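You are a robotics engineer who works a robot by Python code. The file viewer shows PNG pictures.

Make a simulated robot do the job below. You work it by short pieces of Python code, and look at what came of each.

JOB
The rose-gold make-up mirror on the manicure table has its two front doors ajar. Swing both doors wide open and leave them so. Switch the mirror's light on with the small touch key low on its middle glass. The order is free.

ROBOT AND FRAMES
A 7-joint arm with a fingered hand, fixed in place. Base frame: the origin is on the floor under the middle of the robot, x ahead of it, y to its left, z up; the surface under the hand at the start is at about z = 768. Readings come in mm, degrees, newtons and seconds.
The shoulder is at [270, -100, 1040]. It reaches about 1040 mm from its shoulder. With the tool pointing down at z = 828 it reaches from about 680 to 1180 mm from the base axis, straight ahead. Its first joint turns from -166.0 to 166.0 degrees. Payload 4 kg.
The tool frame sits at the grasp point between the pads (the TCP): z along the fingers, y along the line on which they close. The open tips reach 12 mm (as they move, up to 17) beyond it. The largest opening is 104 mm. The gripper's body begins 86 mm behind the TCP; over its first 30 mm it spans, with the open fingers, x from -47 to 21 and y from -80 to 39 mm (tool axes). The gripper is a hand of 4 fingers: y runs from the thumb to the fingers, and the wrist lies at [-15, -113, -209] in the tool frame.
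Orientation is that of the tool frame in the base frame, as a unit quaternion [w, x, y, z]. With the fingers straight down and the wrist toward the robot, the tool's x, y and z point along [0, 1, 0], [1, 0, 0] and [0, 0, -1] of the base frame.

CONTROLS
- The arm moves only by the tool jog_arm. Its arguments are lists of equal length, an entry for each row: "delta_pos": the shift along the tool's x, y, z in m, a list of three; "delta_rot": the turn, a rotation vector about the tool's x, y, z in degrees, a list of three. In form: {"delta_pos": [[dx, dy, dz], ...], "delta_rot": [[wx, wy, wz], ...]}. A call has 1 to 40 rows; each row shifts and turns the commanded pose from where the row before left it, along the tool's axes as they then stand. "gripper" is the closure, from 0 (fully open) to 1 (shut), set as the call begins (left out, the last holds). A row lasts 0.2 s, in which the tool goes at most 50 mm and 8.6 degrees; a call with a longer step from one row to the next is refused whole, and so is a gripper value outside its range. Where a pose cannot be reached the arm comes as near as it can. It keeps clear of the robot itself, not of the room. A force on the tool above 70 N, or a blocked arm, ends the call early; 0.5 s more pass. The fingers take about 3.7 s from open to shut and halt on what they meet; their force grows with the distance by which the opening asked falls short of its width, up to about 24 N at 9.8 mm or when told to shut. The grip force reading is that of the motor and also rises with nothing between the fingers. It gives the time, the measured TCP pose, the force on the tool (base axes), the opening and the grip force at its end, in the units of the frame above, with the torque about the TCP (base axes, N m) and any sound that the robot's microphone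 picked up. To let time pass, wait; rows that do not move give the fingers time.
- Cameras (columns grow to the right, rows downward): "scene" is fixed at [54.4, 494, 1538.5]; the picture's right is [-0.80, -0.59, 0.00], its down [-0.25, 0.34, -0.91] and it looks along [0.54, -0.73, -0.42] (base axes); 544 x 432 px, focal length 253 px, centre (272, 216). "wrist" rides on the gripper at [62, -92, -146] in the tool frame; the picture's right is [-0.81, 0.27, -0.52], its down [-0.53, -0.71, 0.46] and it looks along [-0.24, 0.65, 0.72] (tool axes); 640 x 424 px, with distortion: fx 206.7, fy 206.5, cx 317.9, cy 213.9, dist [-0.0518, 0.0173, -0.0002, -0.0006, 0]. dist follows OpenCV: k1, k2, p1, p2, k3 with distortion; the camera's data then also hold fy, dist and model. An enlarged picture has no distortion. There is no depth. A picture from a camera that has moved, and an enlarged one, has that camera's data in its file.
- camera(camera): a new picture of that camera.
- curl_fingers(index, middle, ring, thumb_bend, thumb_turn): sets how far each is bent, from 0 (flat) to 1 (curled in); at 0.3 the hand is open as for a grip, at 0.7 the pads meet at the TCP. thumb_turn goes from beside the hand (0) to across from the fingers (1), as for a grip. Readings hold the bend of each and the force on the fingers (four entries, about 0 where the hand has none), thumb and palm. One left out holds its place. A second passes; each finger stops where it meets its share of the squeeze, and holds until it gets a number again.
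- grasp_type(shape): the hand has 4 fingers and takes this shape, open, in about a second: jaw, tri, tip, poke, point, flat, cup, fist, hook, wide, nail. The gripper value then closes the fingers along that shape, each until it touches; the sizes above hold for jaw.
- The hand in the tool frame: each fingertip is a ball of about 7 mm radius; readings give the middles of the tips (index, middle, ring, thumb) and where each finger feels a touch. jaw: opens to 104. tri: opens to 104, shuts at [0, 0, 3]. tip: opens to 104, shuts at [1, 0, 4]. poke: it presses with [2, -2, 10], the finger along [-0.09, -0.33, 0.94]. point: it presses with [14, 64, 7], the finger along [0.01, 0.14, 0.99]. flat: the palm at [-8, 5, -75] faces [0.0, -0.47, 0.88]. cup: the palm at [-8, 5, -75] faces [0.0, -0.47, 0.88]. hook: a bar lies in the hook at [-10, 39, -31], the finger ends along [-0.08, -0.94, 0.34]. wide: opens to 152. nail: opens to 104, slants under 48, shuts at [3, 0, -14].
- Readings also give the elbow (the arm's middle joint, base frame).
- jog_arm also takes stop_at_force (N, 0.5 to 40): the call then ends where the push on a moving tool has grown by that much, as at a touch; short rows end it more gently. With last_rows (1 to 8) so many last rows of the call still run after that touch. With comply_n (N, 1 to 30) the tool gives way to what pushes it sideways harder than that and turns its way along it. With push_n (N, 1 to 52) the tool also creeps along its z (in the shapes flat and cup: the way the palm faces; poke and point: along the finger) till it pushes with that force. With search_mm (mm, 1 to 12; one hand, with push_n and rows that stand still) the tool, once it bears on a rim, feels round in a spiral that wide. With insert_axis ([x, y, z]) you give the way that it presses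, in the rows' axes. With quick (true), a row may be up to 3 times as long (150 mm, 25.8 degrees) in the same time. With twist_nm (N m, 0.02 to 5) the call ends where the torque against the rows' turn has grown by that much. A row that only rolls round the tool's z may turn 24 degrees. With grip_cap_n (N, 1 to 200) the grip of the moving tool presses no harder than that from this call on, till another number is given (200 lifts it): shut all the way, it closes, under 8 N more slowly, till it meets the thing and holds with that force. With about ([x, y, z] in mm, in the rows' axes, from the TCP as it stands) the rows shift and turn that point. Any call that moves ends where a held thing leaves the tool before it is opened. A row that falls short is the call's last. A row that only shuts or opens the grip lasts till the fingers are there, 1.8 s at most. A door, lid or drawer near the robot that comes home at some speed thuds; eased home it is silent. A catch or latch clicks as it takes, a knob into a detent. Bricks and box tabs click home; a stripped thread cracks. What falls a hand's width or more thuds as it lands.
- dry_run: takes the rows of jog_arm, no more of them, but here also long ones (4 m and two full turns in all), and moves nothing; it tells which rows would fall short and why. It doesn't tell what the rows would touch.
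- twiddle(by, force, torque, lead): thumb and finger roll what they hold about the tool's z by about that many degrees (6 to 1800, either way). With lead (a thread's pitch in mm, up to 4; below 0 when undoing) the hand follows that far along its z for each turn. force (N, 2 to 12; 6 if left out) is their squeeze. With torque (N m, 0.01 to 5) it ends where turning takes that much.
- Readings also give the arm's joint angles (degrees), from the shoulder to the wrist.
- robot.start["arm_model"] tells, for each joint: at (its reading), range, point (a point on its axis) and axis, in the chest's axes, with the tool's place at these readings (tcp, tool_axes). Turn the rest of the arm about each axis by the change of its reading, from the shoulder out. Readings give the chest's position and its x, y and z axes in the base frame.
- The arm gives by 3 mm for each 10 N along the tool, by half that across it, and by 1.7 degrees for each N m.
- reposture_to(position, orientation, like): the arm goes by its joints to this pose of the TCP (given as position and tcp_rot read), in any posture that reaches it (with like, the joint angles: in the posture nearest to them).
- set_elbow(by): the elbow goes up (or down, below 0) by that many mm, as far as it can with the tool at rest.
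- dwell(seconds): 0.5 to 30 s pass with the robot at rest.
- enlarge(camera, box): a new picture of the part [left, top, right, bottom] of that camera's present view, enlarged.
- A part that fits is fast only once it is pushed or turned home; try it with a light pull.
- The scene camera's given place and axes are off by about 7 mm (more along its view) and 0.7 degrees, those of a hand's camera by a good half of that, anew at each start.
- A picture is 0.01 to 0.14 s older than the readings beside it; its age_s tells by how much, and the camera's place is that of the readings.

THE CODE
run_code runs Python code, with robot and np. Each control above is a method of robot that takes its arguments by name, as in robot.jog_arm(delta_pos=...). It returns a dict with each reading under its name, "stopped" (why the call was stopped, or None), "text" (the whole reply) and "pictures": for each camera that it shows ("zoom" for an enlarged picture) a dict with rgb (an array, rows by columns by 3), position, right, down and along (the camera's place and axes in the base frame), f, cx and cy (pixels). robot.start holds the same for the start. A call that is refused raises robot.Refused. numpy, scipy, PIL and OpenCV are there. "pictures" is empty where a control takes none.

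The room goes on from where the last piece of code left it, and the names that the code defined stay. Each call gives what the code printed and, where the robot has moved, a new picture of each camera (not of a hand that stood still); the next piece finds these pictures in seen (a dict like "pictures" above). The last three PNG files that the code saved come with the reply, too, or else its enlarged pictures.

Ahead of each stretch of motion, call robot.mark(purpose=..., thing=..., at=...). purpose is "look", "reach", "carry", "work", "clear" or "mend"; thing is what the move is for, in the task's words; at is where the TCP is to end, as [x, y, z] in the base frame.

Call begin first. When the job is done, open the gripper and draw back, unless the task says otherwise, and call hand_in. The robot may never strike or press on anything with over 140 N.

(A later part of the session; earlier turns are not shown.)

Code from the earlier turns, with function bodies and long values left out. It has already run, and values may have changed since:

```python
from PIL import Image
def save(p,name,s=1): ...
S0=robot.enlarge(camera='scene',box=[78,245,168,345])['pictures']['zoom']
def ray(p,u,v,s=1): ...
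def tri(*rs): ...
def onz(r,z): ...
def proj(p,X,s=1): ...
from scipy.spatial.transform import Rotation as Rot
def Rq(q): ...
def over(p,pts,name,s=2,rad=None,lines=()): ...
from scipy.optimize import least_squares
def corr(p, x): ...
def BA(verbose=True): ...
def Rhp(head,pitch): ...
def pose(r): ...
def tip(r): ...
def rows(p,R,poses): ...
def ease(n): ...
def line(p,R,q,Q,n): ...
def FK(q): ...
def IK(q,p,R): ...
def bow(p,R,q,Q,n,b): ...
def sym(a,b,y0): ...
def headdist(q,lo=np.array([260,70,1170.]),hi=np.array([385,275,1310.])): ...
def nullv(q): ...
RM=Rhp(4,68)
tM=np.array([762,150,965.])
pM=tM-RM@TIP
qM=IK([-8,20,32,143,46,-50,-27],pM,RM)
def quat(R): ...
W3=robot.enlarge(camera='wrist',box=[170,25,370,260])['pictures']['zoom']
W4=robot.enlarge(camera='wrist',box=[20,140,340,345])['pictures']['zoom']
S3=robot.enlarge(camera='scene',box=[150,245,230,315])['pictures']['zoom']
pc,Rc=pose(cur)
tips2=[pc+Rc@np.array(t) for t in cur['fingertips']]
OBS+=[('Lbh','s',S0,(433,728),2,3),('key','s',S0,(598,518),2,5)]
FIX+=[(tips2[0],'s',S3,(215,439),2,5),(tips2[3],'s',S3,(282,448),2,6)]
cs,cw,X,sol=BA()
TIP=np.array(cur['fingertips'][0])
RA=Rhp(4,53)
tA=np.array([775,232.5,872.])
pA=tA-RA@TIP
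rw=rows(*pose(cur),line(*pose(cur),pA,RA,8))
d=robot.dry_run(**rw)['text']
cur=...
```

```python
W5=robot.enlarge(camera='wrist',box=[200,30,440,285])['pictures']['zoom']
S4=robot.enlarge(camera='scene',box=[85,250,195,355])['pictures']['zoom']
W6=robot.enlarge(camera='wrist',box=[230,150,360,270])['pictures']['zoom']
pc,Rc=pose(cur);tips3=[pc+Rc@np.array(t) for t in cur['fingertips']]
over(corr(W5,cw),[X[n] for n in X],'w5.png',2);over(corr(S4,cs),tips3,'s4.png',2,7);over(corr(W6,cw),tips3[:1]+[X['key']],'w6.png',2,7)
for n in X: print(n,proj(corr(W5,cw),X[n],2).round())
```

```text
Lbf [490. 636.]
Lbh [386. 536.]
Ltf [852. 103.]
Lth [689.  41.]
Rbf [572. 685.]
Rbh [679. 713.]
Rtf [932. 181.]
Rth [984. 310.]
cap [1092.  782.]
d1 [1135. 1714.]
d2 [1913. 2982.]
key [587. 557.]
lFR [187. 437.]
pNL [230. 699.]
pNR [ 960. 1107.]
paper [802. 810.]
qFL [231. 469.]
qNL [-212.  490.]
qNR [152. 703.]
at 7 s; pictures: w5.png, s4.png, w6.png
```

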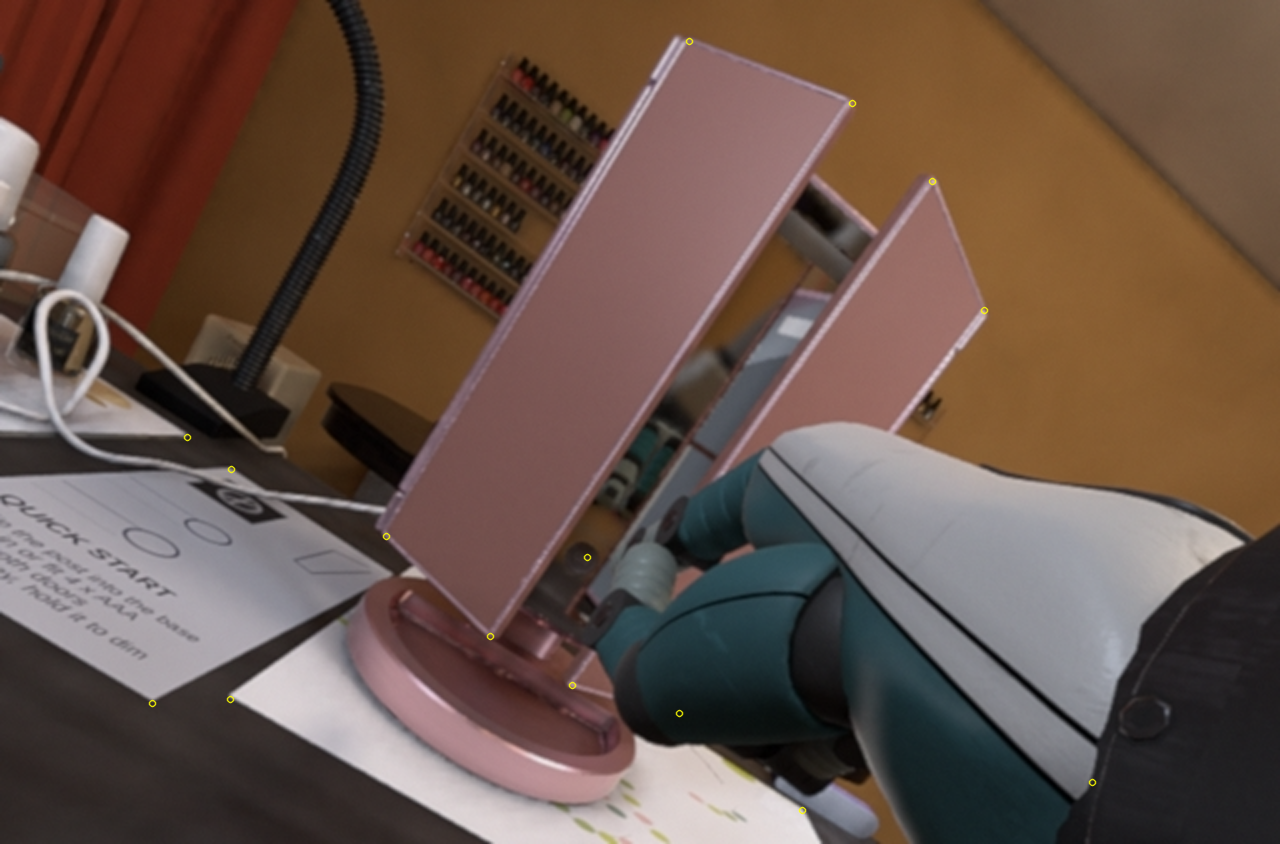

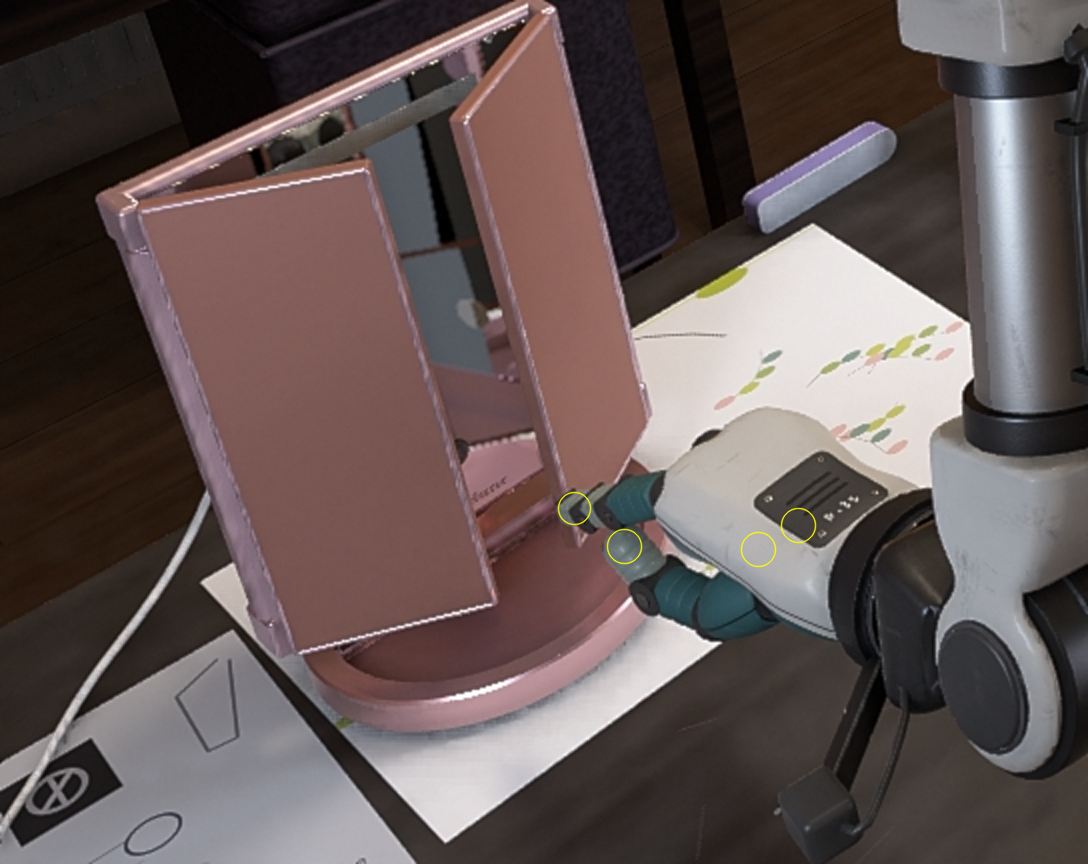

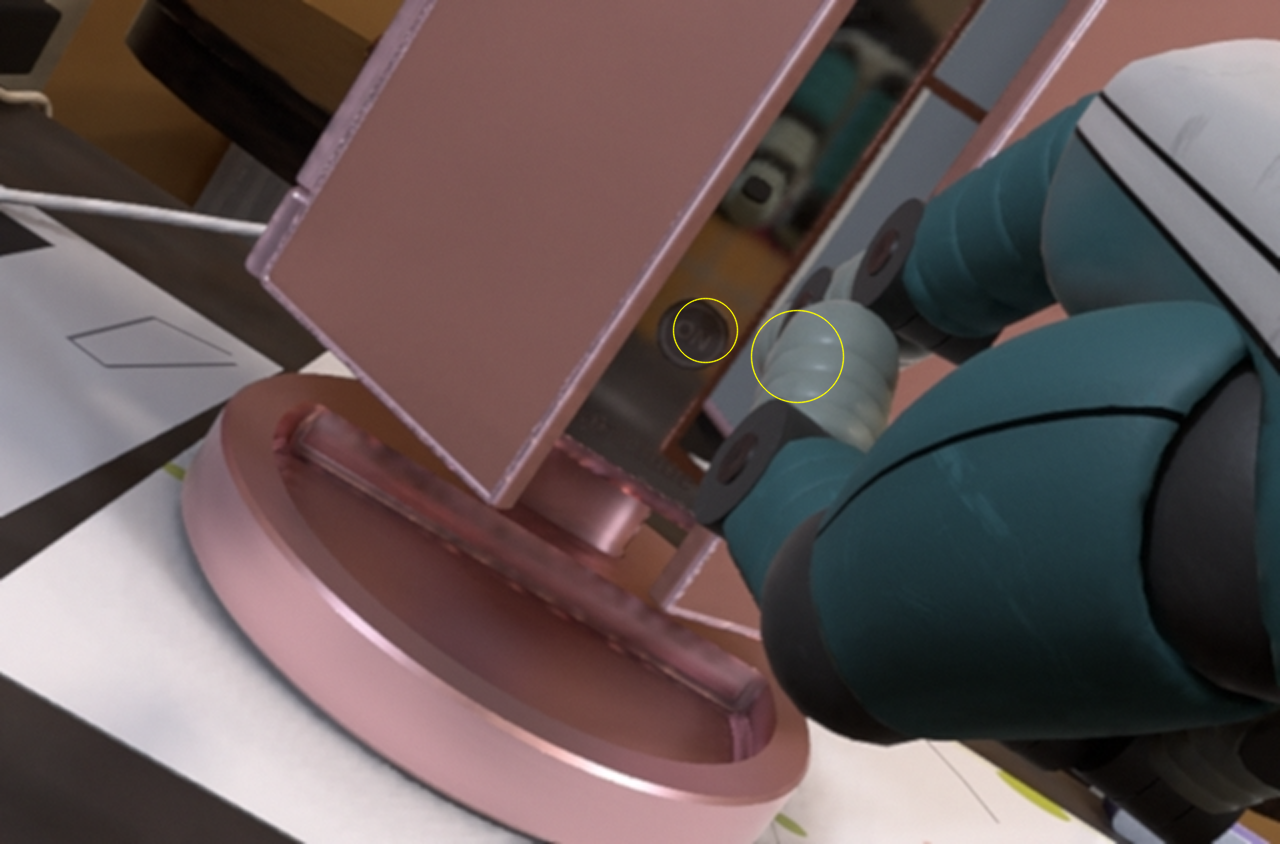

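```python
for n,uv in {'Lbf':(490,632),'Ltf':(849,101),'Lth':(688,41),'Rbf':(574,683),'Rtf':(933,180),'Rth':(983,310),'Lbh':(387,534),'lFR':(186,436),'pNL':(229,696),'qFL':(230,467),'qNR':(151,701)}.items(): OBS.append((n,'w',W5,uv,2,3))
OBS+=[('key','w',W6,(694,334),2,2)]
cs,cw,X,sol=BA()
C=(X['Lth']+X['Rth']+X['Lbh']+X['Rbh'])/4;print(C)
yaw=np.radians(2.6);f=np.array([np.cos(yaw),np.sin(yaw),0]);l=np.array([-np.sin(yaw),np.cos(yaw),0])
for n in ['Lth','Lbh','Ltf','Lbf','Rth','Rbh','Rtf','Rbf','key']: print(n,round((X[n]-C)@f,1),round((X[n]-C)@l,1))
ZW=868.
def hinge(s): 
    h=C+f*4.0+l*s*81.5;h[2]=ZW;return h
def tip_for(s,th,depth=15):
    t=np.radians(th);u=-s*l*np.cos(t)-f*np.sin(t);n=f*np.cos(t)-s*l*np.sin(t)
    if th<=90: return hinge(s)+79*u+3*n+depth*f-s*7.5*l
    return hinge(s)+(79-depth)*u+10.5*n
for th in (36,45,60,75,90,105,120,140,160): print(th,tip_for(1,th),tip_for(-1,th))
print(robot.dry_run(delta_pos=[[0,0,0]],delta_rot=[[0,0,0]])['text'])
```

```text
cam [-0.15  0.34 -0.71  4.95  0.29 -1.84 -0.13 -0.02  0.32  5.33  1.24  0.86] rms 0.36055190187911496 max 1.332089205672759
Lbf [815.06 256.48 814.3 ] [2.   1.02 1.44]
Lbh [855.3  317.69 813.47] [2.54 1.09 1.65]
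Ltf [ 815.28  255.53 1040.35] [1.64 1.07 0.93]
Lth [ 854.79  317.55 1040.57] [1.74 1.11 0.92]
Rbf [816.44 217.23 814.93] [2.01 1.03 1.46]
Rbh [862.85 157.46 815.1 ] [2.55 1.14 2.14]
Rtf [ 817.15  217.29 1040.33] [1.57 1.03 0.97]
Rth [ 862.31  158.63 1040.24] [1.72 1.09 1.11]
cap [ 935.46 -119.04  905.64] [4.37 1.82 3.8 ]
d1 [623.4   48.08 769.23] [1.72 1.19 1.36]
d2 [557.92   1.66 769.26] [1.72 1.22 1.36]
key [869.45 239.21 851.34] [3.09 0.88 1.  ]
lFR [946.26 451.85 770.97] [2.3  1.41 1.4 ]
pNL [760.16 314.31 769.43] [1.73 1.02 1.18]
pNR [762.79  -5.04 769.15] [1.82 1.17 1.33]
paper [982.22  -2.79 769.19] [3.12 1.71 1.43]
qFL [944.55 423.73 769.55] [2.28 1.28 1.19]
qNL [744.7  431.12 769.3 ] [1.74 1.25 1.23]
qNR [740.64 326.66 769.09] [1.7  1.05 1.18]
[858.81 237.83 927.34]
Lth -0.4 79.8
Lbh 0.1 79.9
Ltf -42.7 19.7
Lbf -42.9 20.6
Rth -0.1 -79.3
Rbh 0.4 -80.5
Rtf -42.6 -18.6
Rbf -43.3 -18.7
key 10.7 0.9
36 [833.45 245.01 868.  ] [834.21 228.38 868.  ]
45 [823.38 252.26 868.  ] [824.84 220.25 868.  ]
60 [809.5  267.53 868.  ] [812.4  203.79 868.  ]
75 [800.04 285.87 868.  ] [804.64 184.66 868.  ]
90 [795.66 306.04 868.  ] [802.1  164.18 868.  ]
105 [794.35 322.92 868.  ] [802.33 147.25 868.  ]
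120 [797.46 339.56 868.  ] [806.93 130.96 868.  ]
140 [808.06 359.43 868.  ] [819.29 112.13 868.  ]
160 [824.82 374.48 868.  ] [837.35  98.67 868.  ]
every row is in reach
fingertips at the last pose, as now bent (base frame): [[773.0, 233.0, 874.0], [685.0, 203.0, 883.0], [681.0, 188.0, 885.0], [731.0, 234.0, 880.0]]
at 7 s; pictures: scene, wrist
```

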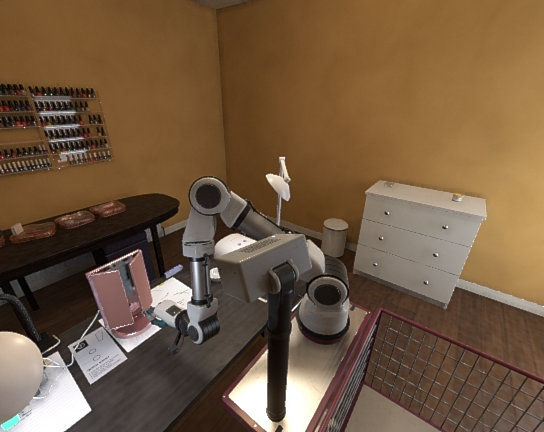

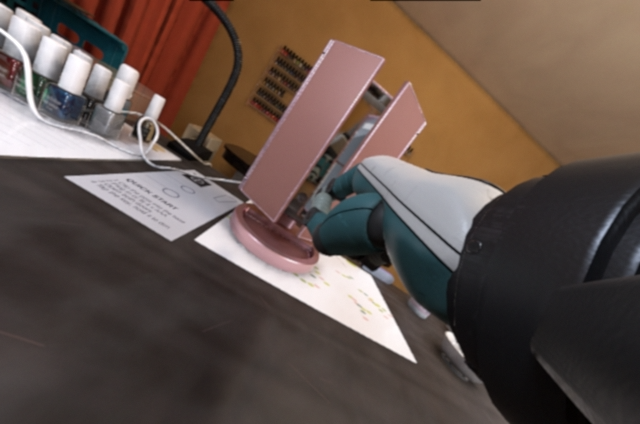

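```python
def short(r):
    print('t',r['clock'],'stop',r['stopped'],'tip',tip(r),'F',r['contact_force'],'T',r['torque'],'ff',r['finger forces'],'elbow',r['elbow'],'hd',round(headdist(np.array(r['joint angles']))))
    for ln in r['text'].split('\n'):
        if ln.split(':')[0] not in ('clock','position','tcp_rot','contact_force','torque','finger_gap','finger_force','shape','bend','finger forces','fingertips','joint angles','elbow','chest position','chest axes'): print('  ',ln)
def go(tips,Rs=None,**kw):
    global cur
    p,R=pose(cur)
    Rs=Rs or [R]*len(tips)
    rw=rows(p,R,[(np.array(t)-Q@TIP,Q) for t,Q in zip(tips,Rs)])
    d=robot.dry_run(**rw)['text']
    if not d.startswith('every'): print(d);raise RuntimeError('reach')
    cur=robot.jog_arm(**rw,**kw);short(cur);return cur
t0=tip(cur);t1=np.array([833,237.2,ZW])
robot.mark(purpose='reach',thing='left door of the make-up mirror',at=(t1-RA@TIP).round().tolist())
go([t0+(t1-t0)*np.array([e,min(1,e*1.4),e]) for e in ease(7)])
if not cur['stopped'] and cur['finger forces'][0]<0.5:
    arc=[tip_for(1,th) for th in np.linspace(36,110,13)]
    robot.mark(purpose='work',thing='left door of the make-up mirror',at=(tip_for(1,155)-RA@TIP).round().tolist())
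    go(arc,stop_at_force=4)
Sa=robot.enlarge(camera='scene',box=[70,245,180,355])['pictures']['zoom']
over(corr(Sa,cs),[X[n] for n in X]+[tip(cur)],'sa.png',2)
```

```text
t 8.6 stop None tip [832.14 237.63 869.78] F [-1.1, 0.0, 0.3] T [-0.01, 0.01, 0.0] ff [0.0, 0.0, 0.0, 0.0, 0.0, 0.0] elbow [578.9, 56.2, 1288.9] hd 99
   joints allow a turn about the tool's z of: [290.0, -110.0]
t 13.3 stop None tip [796.8  332.1  874.26] F [-0.3, -0.4, 0.1] T [0.01, 0.01, -0.03] ff [0.4, 0.1, 0.0, 0.0, 0.0, 0.0] elbow [561.3, 110.9, 1268.8] hd 71
   touch: [[18.2, 69.5, 3.7], -, -, -]
   joints allow a turn about the tool's z of: [230.0, -300.0]
at 13 s; pictures: scene, wrist, sa.png
```

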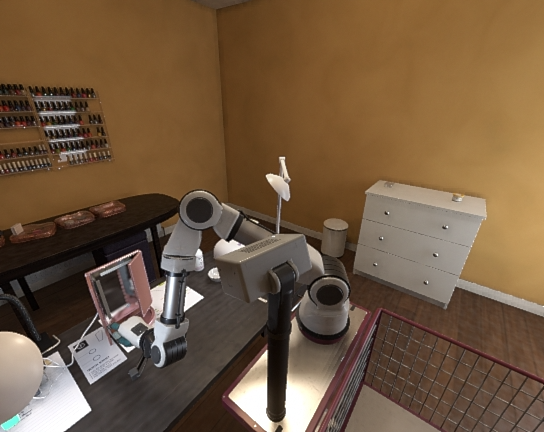

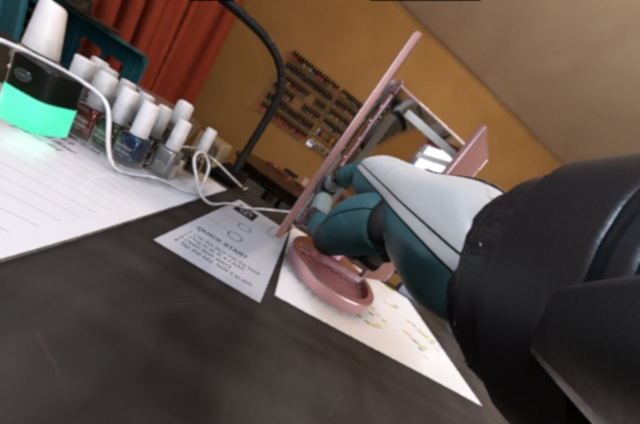

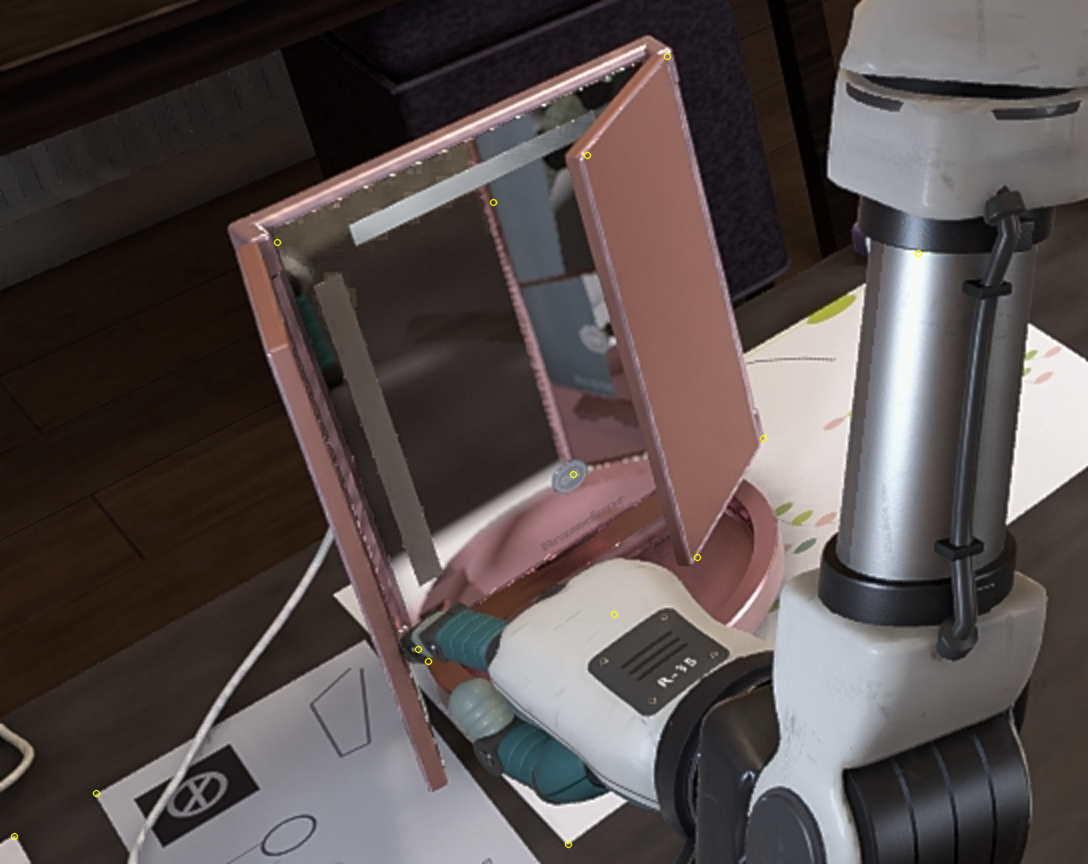

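```python
print(cur['text'])
Sac=corr(Sa,cs)
for n,uv,z in [('L free top mid',(277,349),1040.5),('L free bottom',(438,790),814),('L hinge top',(250,240),1040.5),('Rtf',(582,157),1040.3),('Rth',(664,57),1040.3),('key',(570,476),851.3)]: print(n,onz(ray(Sac,*uv,2),z))
Sb=robot.enlarge(camera='scene',box=[78,245,168,345])['pictures']['zoom']
g=lambda p:p['rgb'].astype(float).mean(2)
Image.fromarray(np.dstack([g(S0),g(Sb),g(Sb)]).astype(np.uint8)).resize((1088,864),Image.LANCZOS).save('cmp.png')
Wa=robot.enlarge(camera='wrist',box=[260,130,400,260])['pictures']['zoom'];over(corr(Wa,cw),[tip(cur)],'wa.png',2,7)
```

```text
clock: 13.3
position: [747.7, 314.9, 833.7]
tcp_rot: [0.216, 0.646, 0.694, 0.234]
contact_force: [-0.3, -0.4, 0.1]
torque: [0.01, 0.01, -0.03]
finger_gap: 0.1
finger_force: 0.1
shape: point
bend: [0.27, 1.0, 1.0, 0.98, 0.87]
finger forces: [0.4, 0.1, 0.0, 0.0, 0.0, 0.0]
fingertips: [[13.7, 64.5, -2.0], [-10.0, -7.0, -57.7], [-25.3, -9.7, -63.5], [17.0, 29.8, -27.3]]
touch: [[18.2, 69.5, 3.7], -, -, -]
joint angles: [-32.9, 52.7, 27.7, 119.2, 49.0, -82.7, -23.3]
elbow: [561.3, 110.9, 1268.8]
joints allow a turn about the tool's z of: [230.0, -300.0]
chest position: [270.9, 0.6, 1038.5]
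chest axes: [[1.0, 0.0, -0.0017], [0.0, 1.0, -0.0003], [0.0017, 0.0003, 1.0]]
L free top mid [ 788.29  342.74 1040.5 ]
L free bottom [784.71 344.24 814.  ]
L hinge top [ 864.28  323.4  1040.5 ]
Rtf [ 817.12  219.13 1040.3 ]
Rth [ 862.5   159.91 1040.3 ]
key [869.41 240.66 851.3 ]
at 13 s; pictures: cmp.png, wa.png
```

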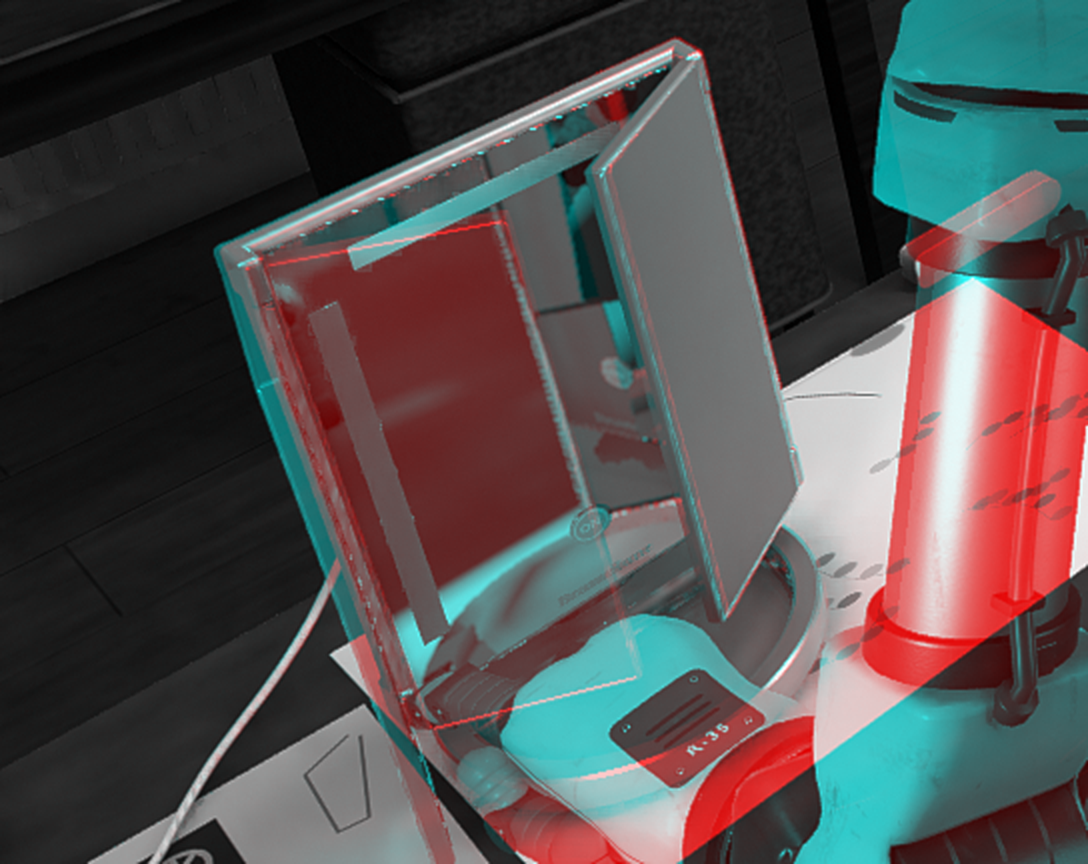

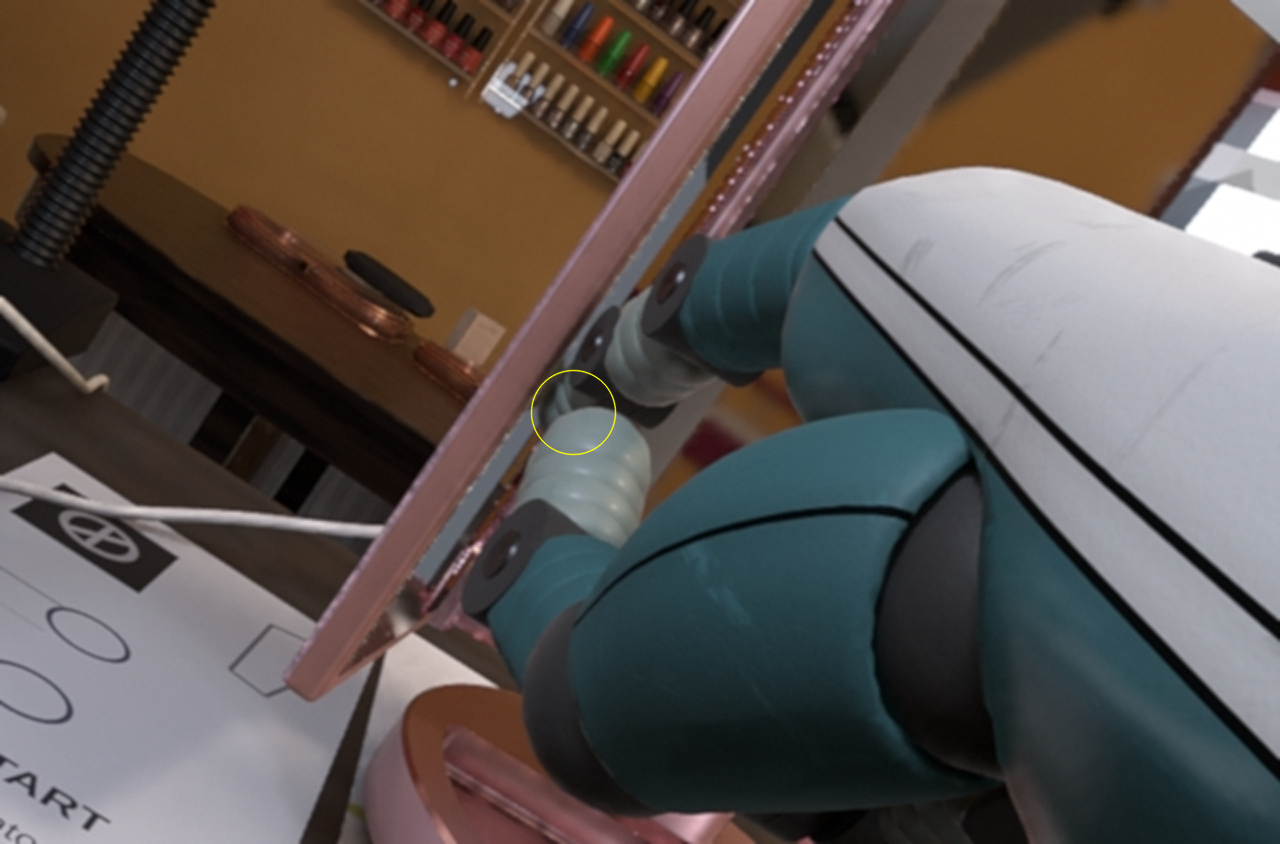

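```python
C=C+np.array([0,1.5,0]);TIP=np.array(cur['fingertips'][0]);ZW=874.
def cmp(ref,name='cmp.png',box=[66,240,176,350]):
    S=robot.enlarge(camera='scene',box=box)['pictures']['zoom']
    if ref is not None: Image.fromarray(np.dstack([g(ref),g(S),g(S)]).astype(np.uint8)).resize((1088,864),Image.LANCZOS).save(name)
    return S
Sref=cmp(None)
go([tip_for(1,th) for th in np.linspace(116,140,5)],stop_at_force=2.5)
print(cur['fingertips'][0])
Sn=cmp(Sref);save(Sn,'sn.png',2)
```

```text
t 15.1 stop None tip [807.19 359.35 869.63] F [-0.1, -0.7, -0.5] T [0.02, 0.01, 0.0] ff [0.1, 0.0, 0.1, 0.0, 0.0, 0.0] elbow [562.0, 118.2, 1258.4] hd 69
   joints allow a turn about the tool's z of: [240.0, -290.0]
[14.0, 62.0, 0.0]
at 15 s; pictures: scene, wrist, cmp.png, sn.png
```

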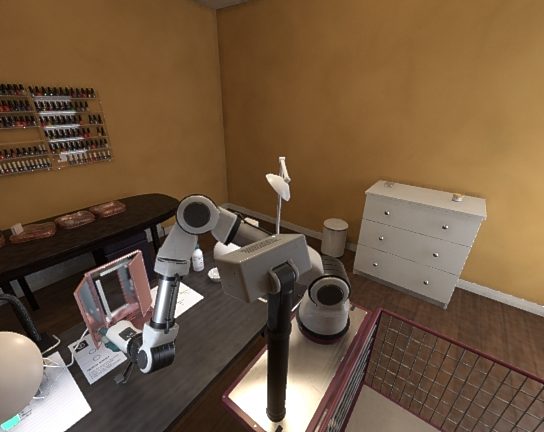

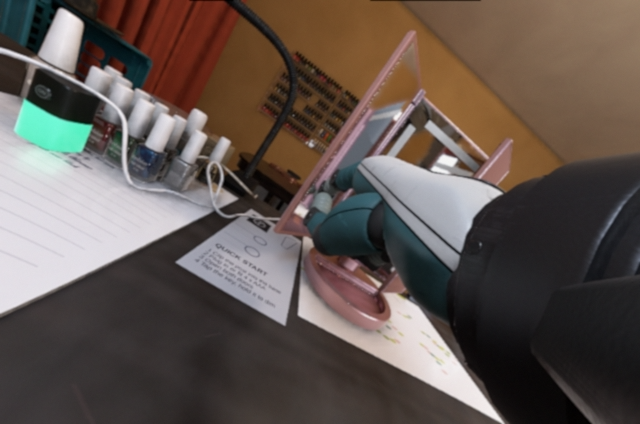

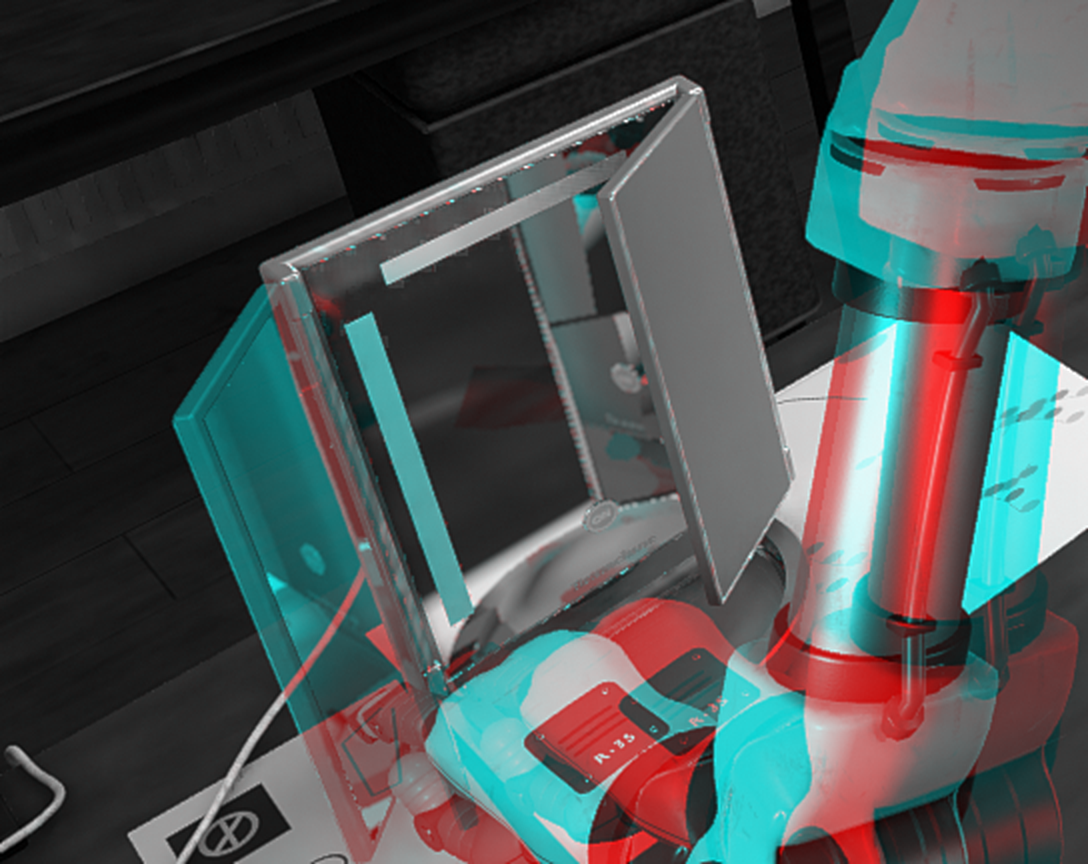

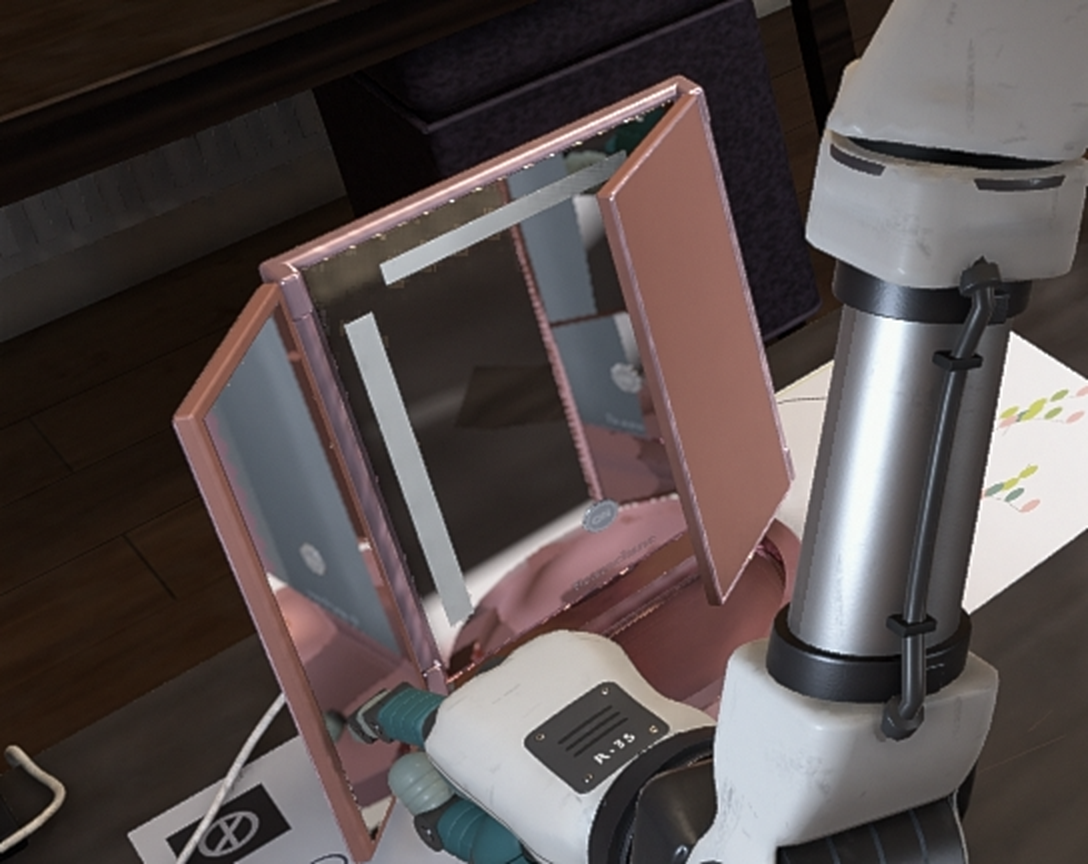

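```python
print(onz(ray(corr(Sn,cs),182,417,2),1040.5))
TIP=np.array(cur['fingertips'][0]);ZW=870.
go([tip_for(1,th) for th in np.linspace(145,161,4)],stop_at_force=2.0)
print(cur['fingertips'][0])
Sn=cmp(Sref);save(Sn,'sn.png',2)
```

```text
[ 806.95  375.6  1040.5 ]
t 16.5 stop None tip [825.6  376.85 871.09] F [0.2, 0.1, 0.3] T [-0.02, 0.0, -0.01] ff [0.4, 0.0, 0.1, 0.0, 0.0, 0.0] elbow [562.4, 120.8, 1248.8] hd 68
   touch: [[18.8, 69.4, 4.6], -, -, -]
   joints allow a turn about the tool's z of: [240.0, -280.0]
[13.5, 63.8, -1.1]
at 16 s; pictures: scene, wrist, cmp.png, sn.png
```

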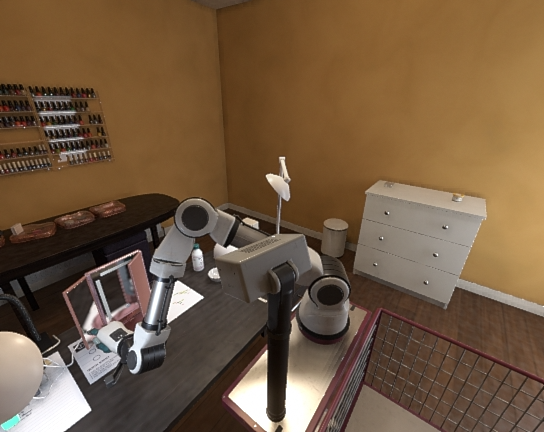

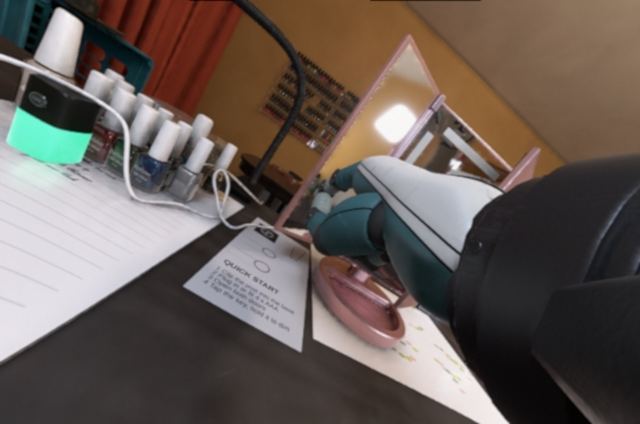

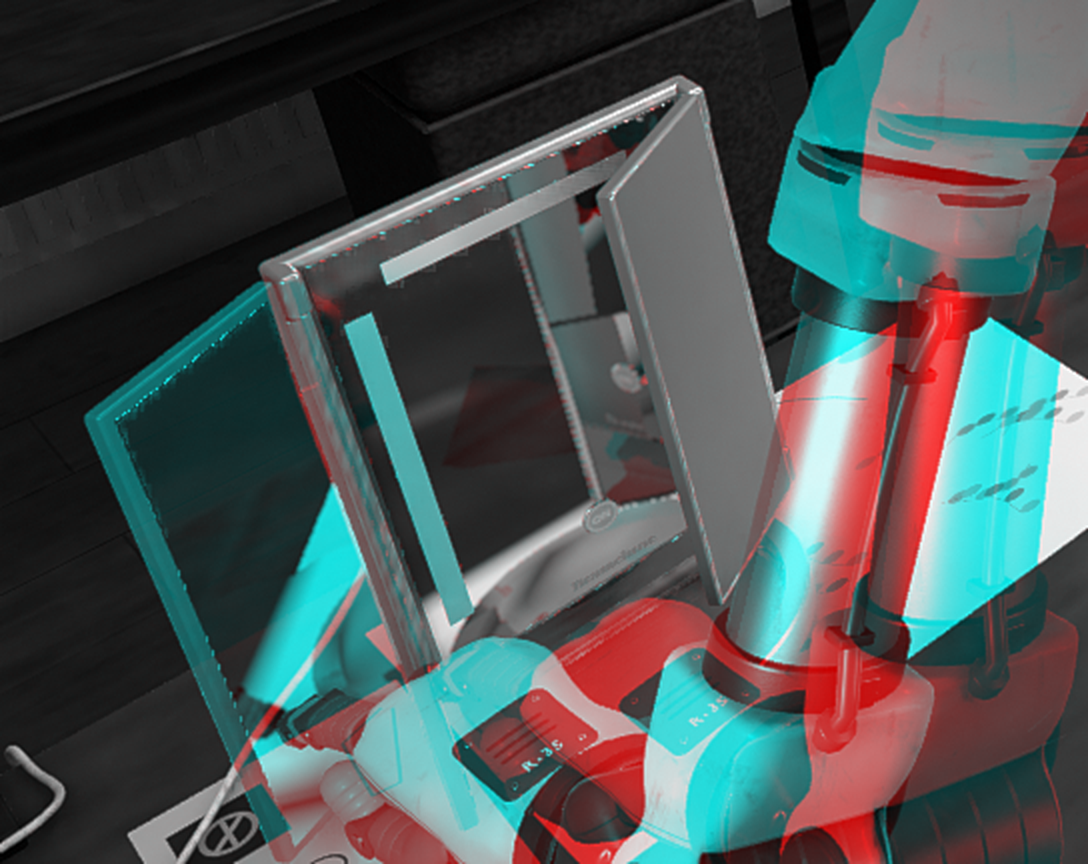

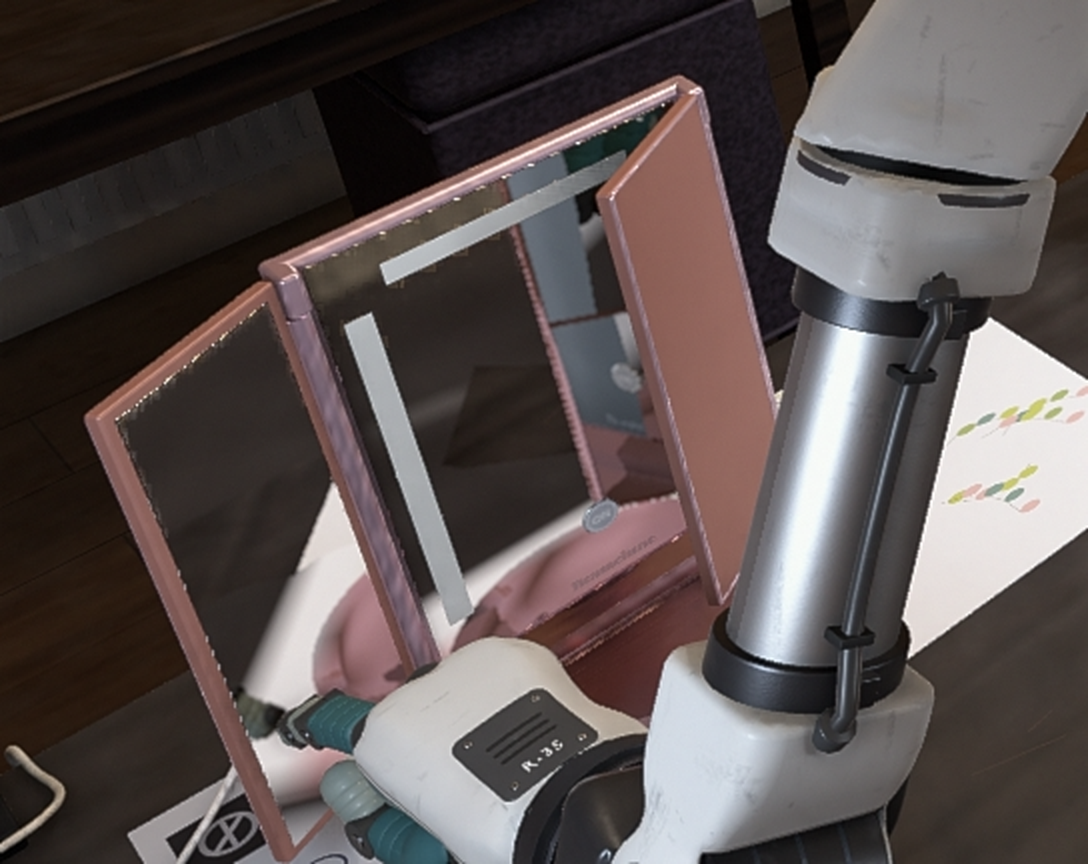

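```python
e=onz(ray(corr(Sn,cs),91,416,2),1040.5);print(e)
pts=np.array([[817.7,255.4],[788.3,342.7],[807,375.6],e[:2]])
s_=least_squares(lambda x:np.linalg.norm(pts-x[:2],axis=1)-x[2],[860,321,78]);print(s_.x,s_.fun,hinge(1))
def tip_for(s,th,depth=14):
    t=np.radians(th);u=-s*l*np.cos(t)-f*np.sin(t);n=f*np.cos(t)-s*l*np.sin(t)
    if th<=90: return hinge(s)+78*u+2*n+depth*f-s*9.5*l
    return hinge(s)+(78-depth)*u+11.5*n
TIP=np.array([13.3,61,1.3]);ZW=868.
pc,Rc=pose(cur);t0=pc+Rc@TIP;t1=tip_for(-1,31);print(t0,t1)
robot.mark(purpose='reach',thing='right door of the make-up mirror',at=(t1-RA@TIP).round().tolist())
go([t0+(t1-t0)*e_-f*8*4*e_*(1-e_) for e_ in ease(9)])
print(cur['fingertips'][0])
if not cur['stopped'] and max(cur['finger forces'])<0.35:
    TIP=np.array(cur['fingertips'][0]);ZW=tip(cur)[2]
    robot.mark(purpose='work',thing='right door of the make-up mirror',at=(tip_for(-1,162)-RA@TIP).round().tolist())
    go([tip_for(-1,th) for th in np.linspace(36,125,15)],stop_at_force=3)
Sn=cmp(Sref);save(Sn,'sn.png',2)
```

```text
[ 832.68  394.6  1040.5 ]
[866.89 320.46  81.57] [-0.02  0.1  -0.16  0.08] [859.11 320.93 870.  ]
[824.82 376.6  867.49] [838.56 234.3  868.  ]
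t 18.8 stop None tip [840.36 232.83 871.64] F [-0.1, 0.6, 0.0] T [-0.07, -0.07, 0.02] ff [0.8, 0.0, 0.0, 0.0, 0.0, 0.0] elbow [582.1, 52.5, 1286.7] hd 103
   touch: [[6.8, 57.3, -26.1], -, -, -]
   joints allow a turn about the tool's z of: [290.0, -110.0]
[13.5, 63.8, -1.1]
at 19 s; pictures: scene, wrist, cmp.png, sn.png
```

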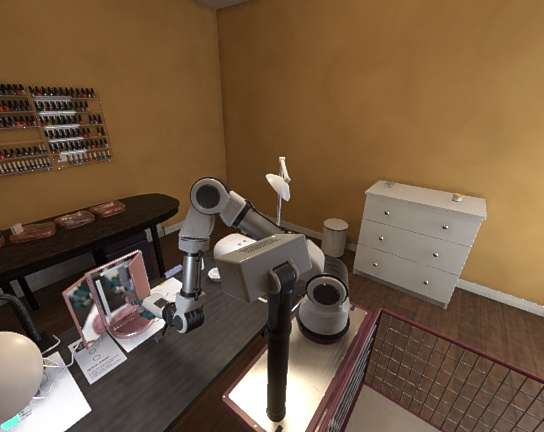

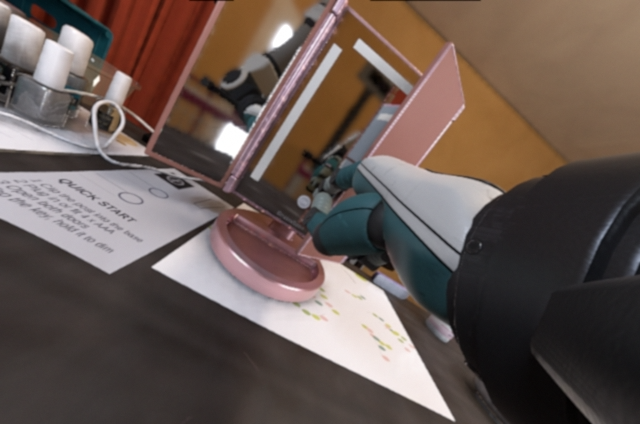

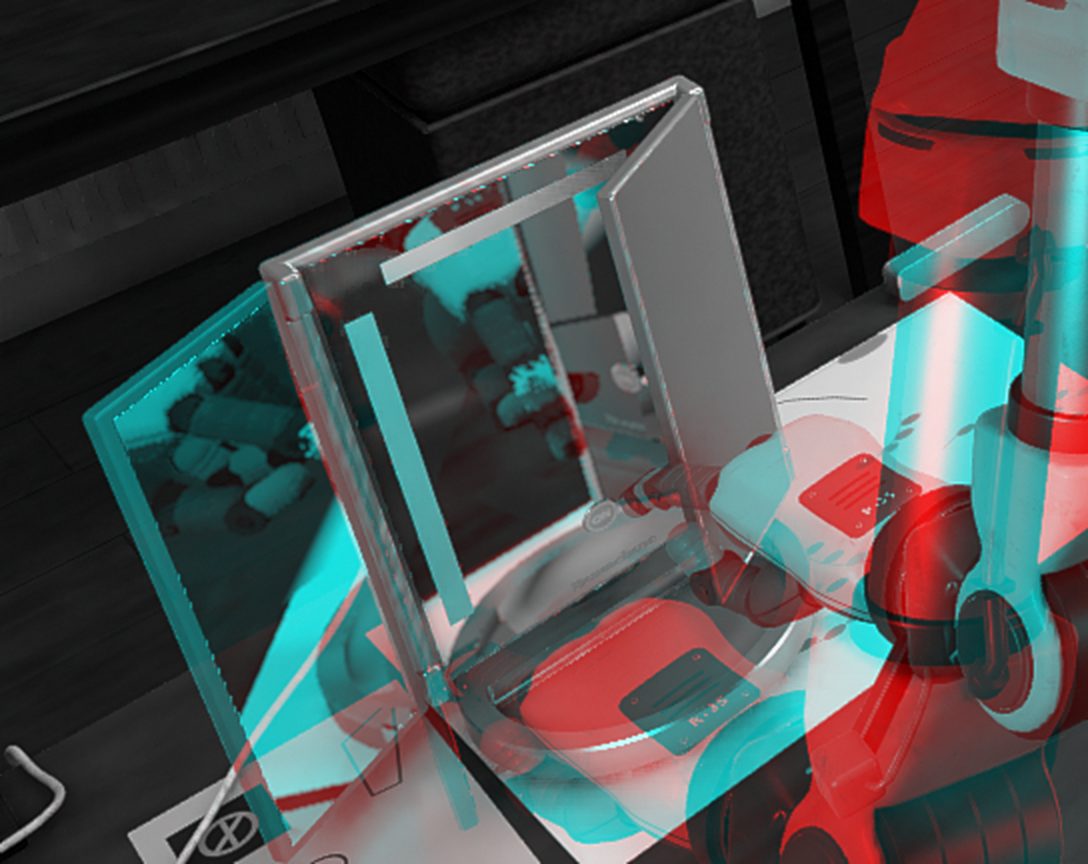

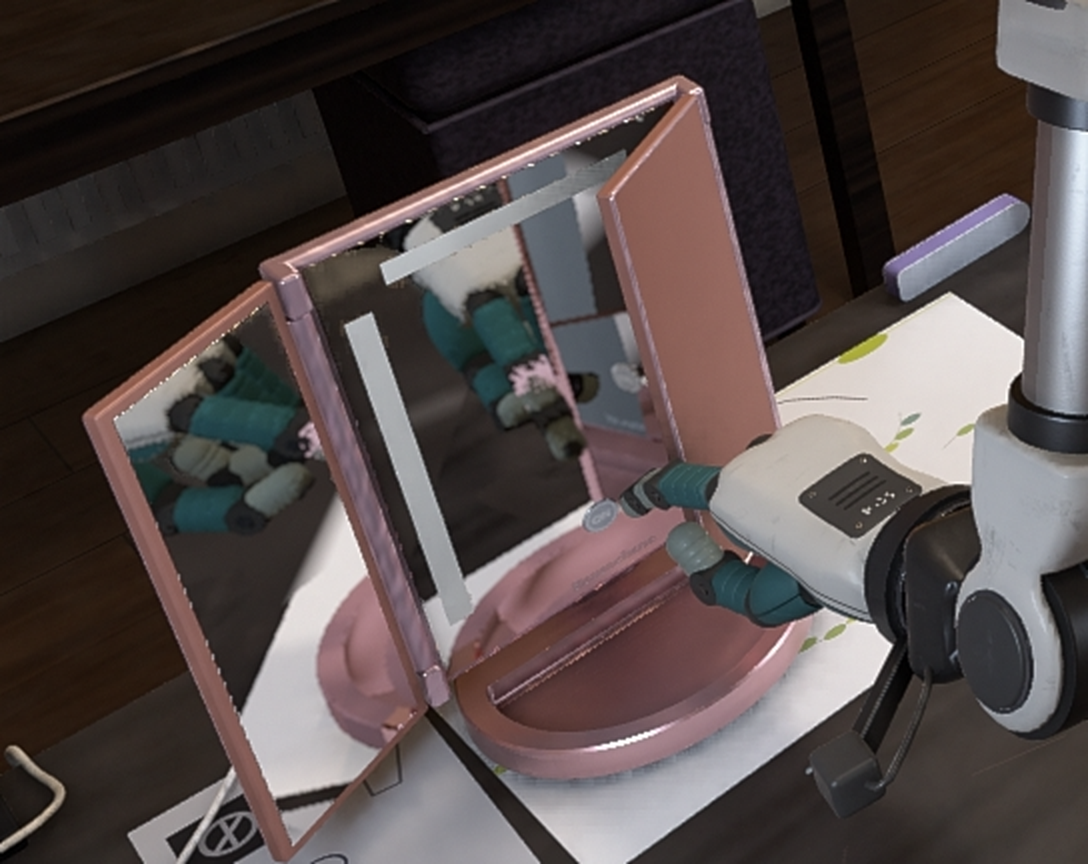

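```python
TIP=np.array(cur['fingertips'][0]);ZW=tip(cur)[2]
C=C+f*1.5
off=tip(cur)-tip_for(-1,36);print(off)
ths=np.linspace(36,145,19)[1:]
robot.mark(purpose='work',thing='right door of the make-up mirror',at=(tip_for(-1,162)-RA@TIP).round().tolist())
go([tip_for(-1,th)+off*max(0,1-(th-36)/45) for th in ths],stop_at_force=3)
print(cur['fingertips'][0])
Sn=cmp(Sref);save(Sn,'sn.png',2)
```

```text
[5.9  2.34 0.  ]
t 24.9 stop None tip [826.88 111.92 873.06] F [-0.2, 0.6, -0.7] T [-0.02, 0.03, 0.0] ff [0.3, 0.0, 0.0, 0.0, 0.0, 0.0] elbow [593.1, -10.8, 1302.8] hd 133
   touch: [[9.7, 71.5, 4.5], -, -, -]
   joints allow a turn about the tool's z of: [310.0, -220.0]
[14.0, 64.4, 0.2]
at 25 s; pictures: scene, wrist, cmp.png, sn.png
```

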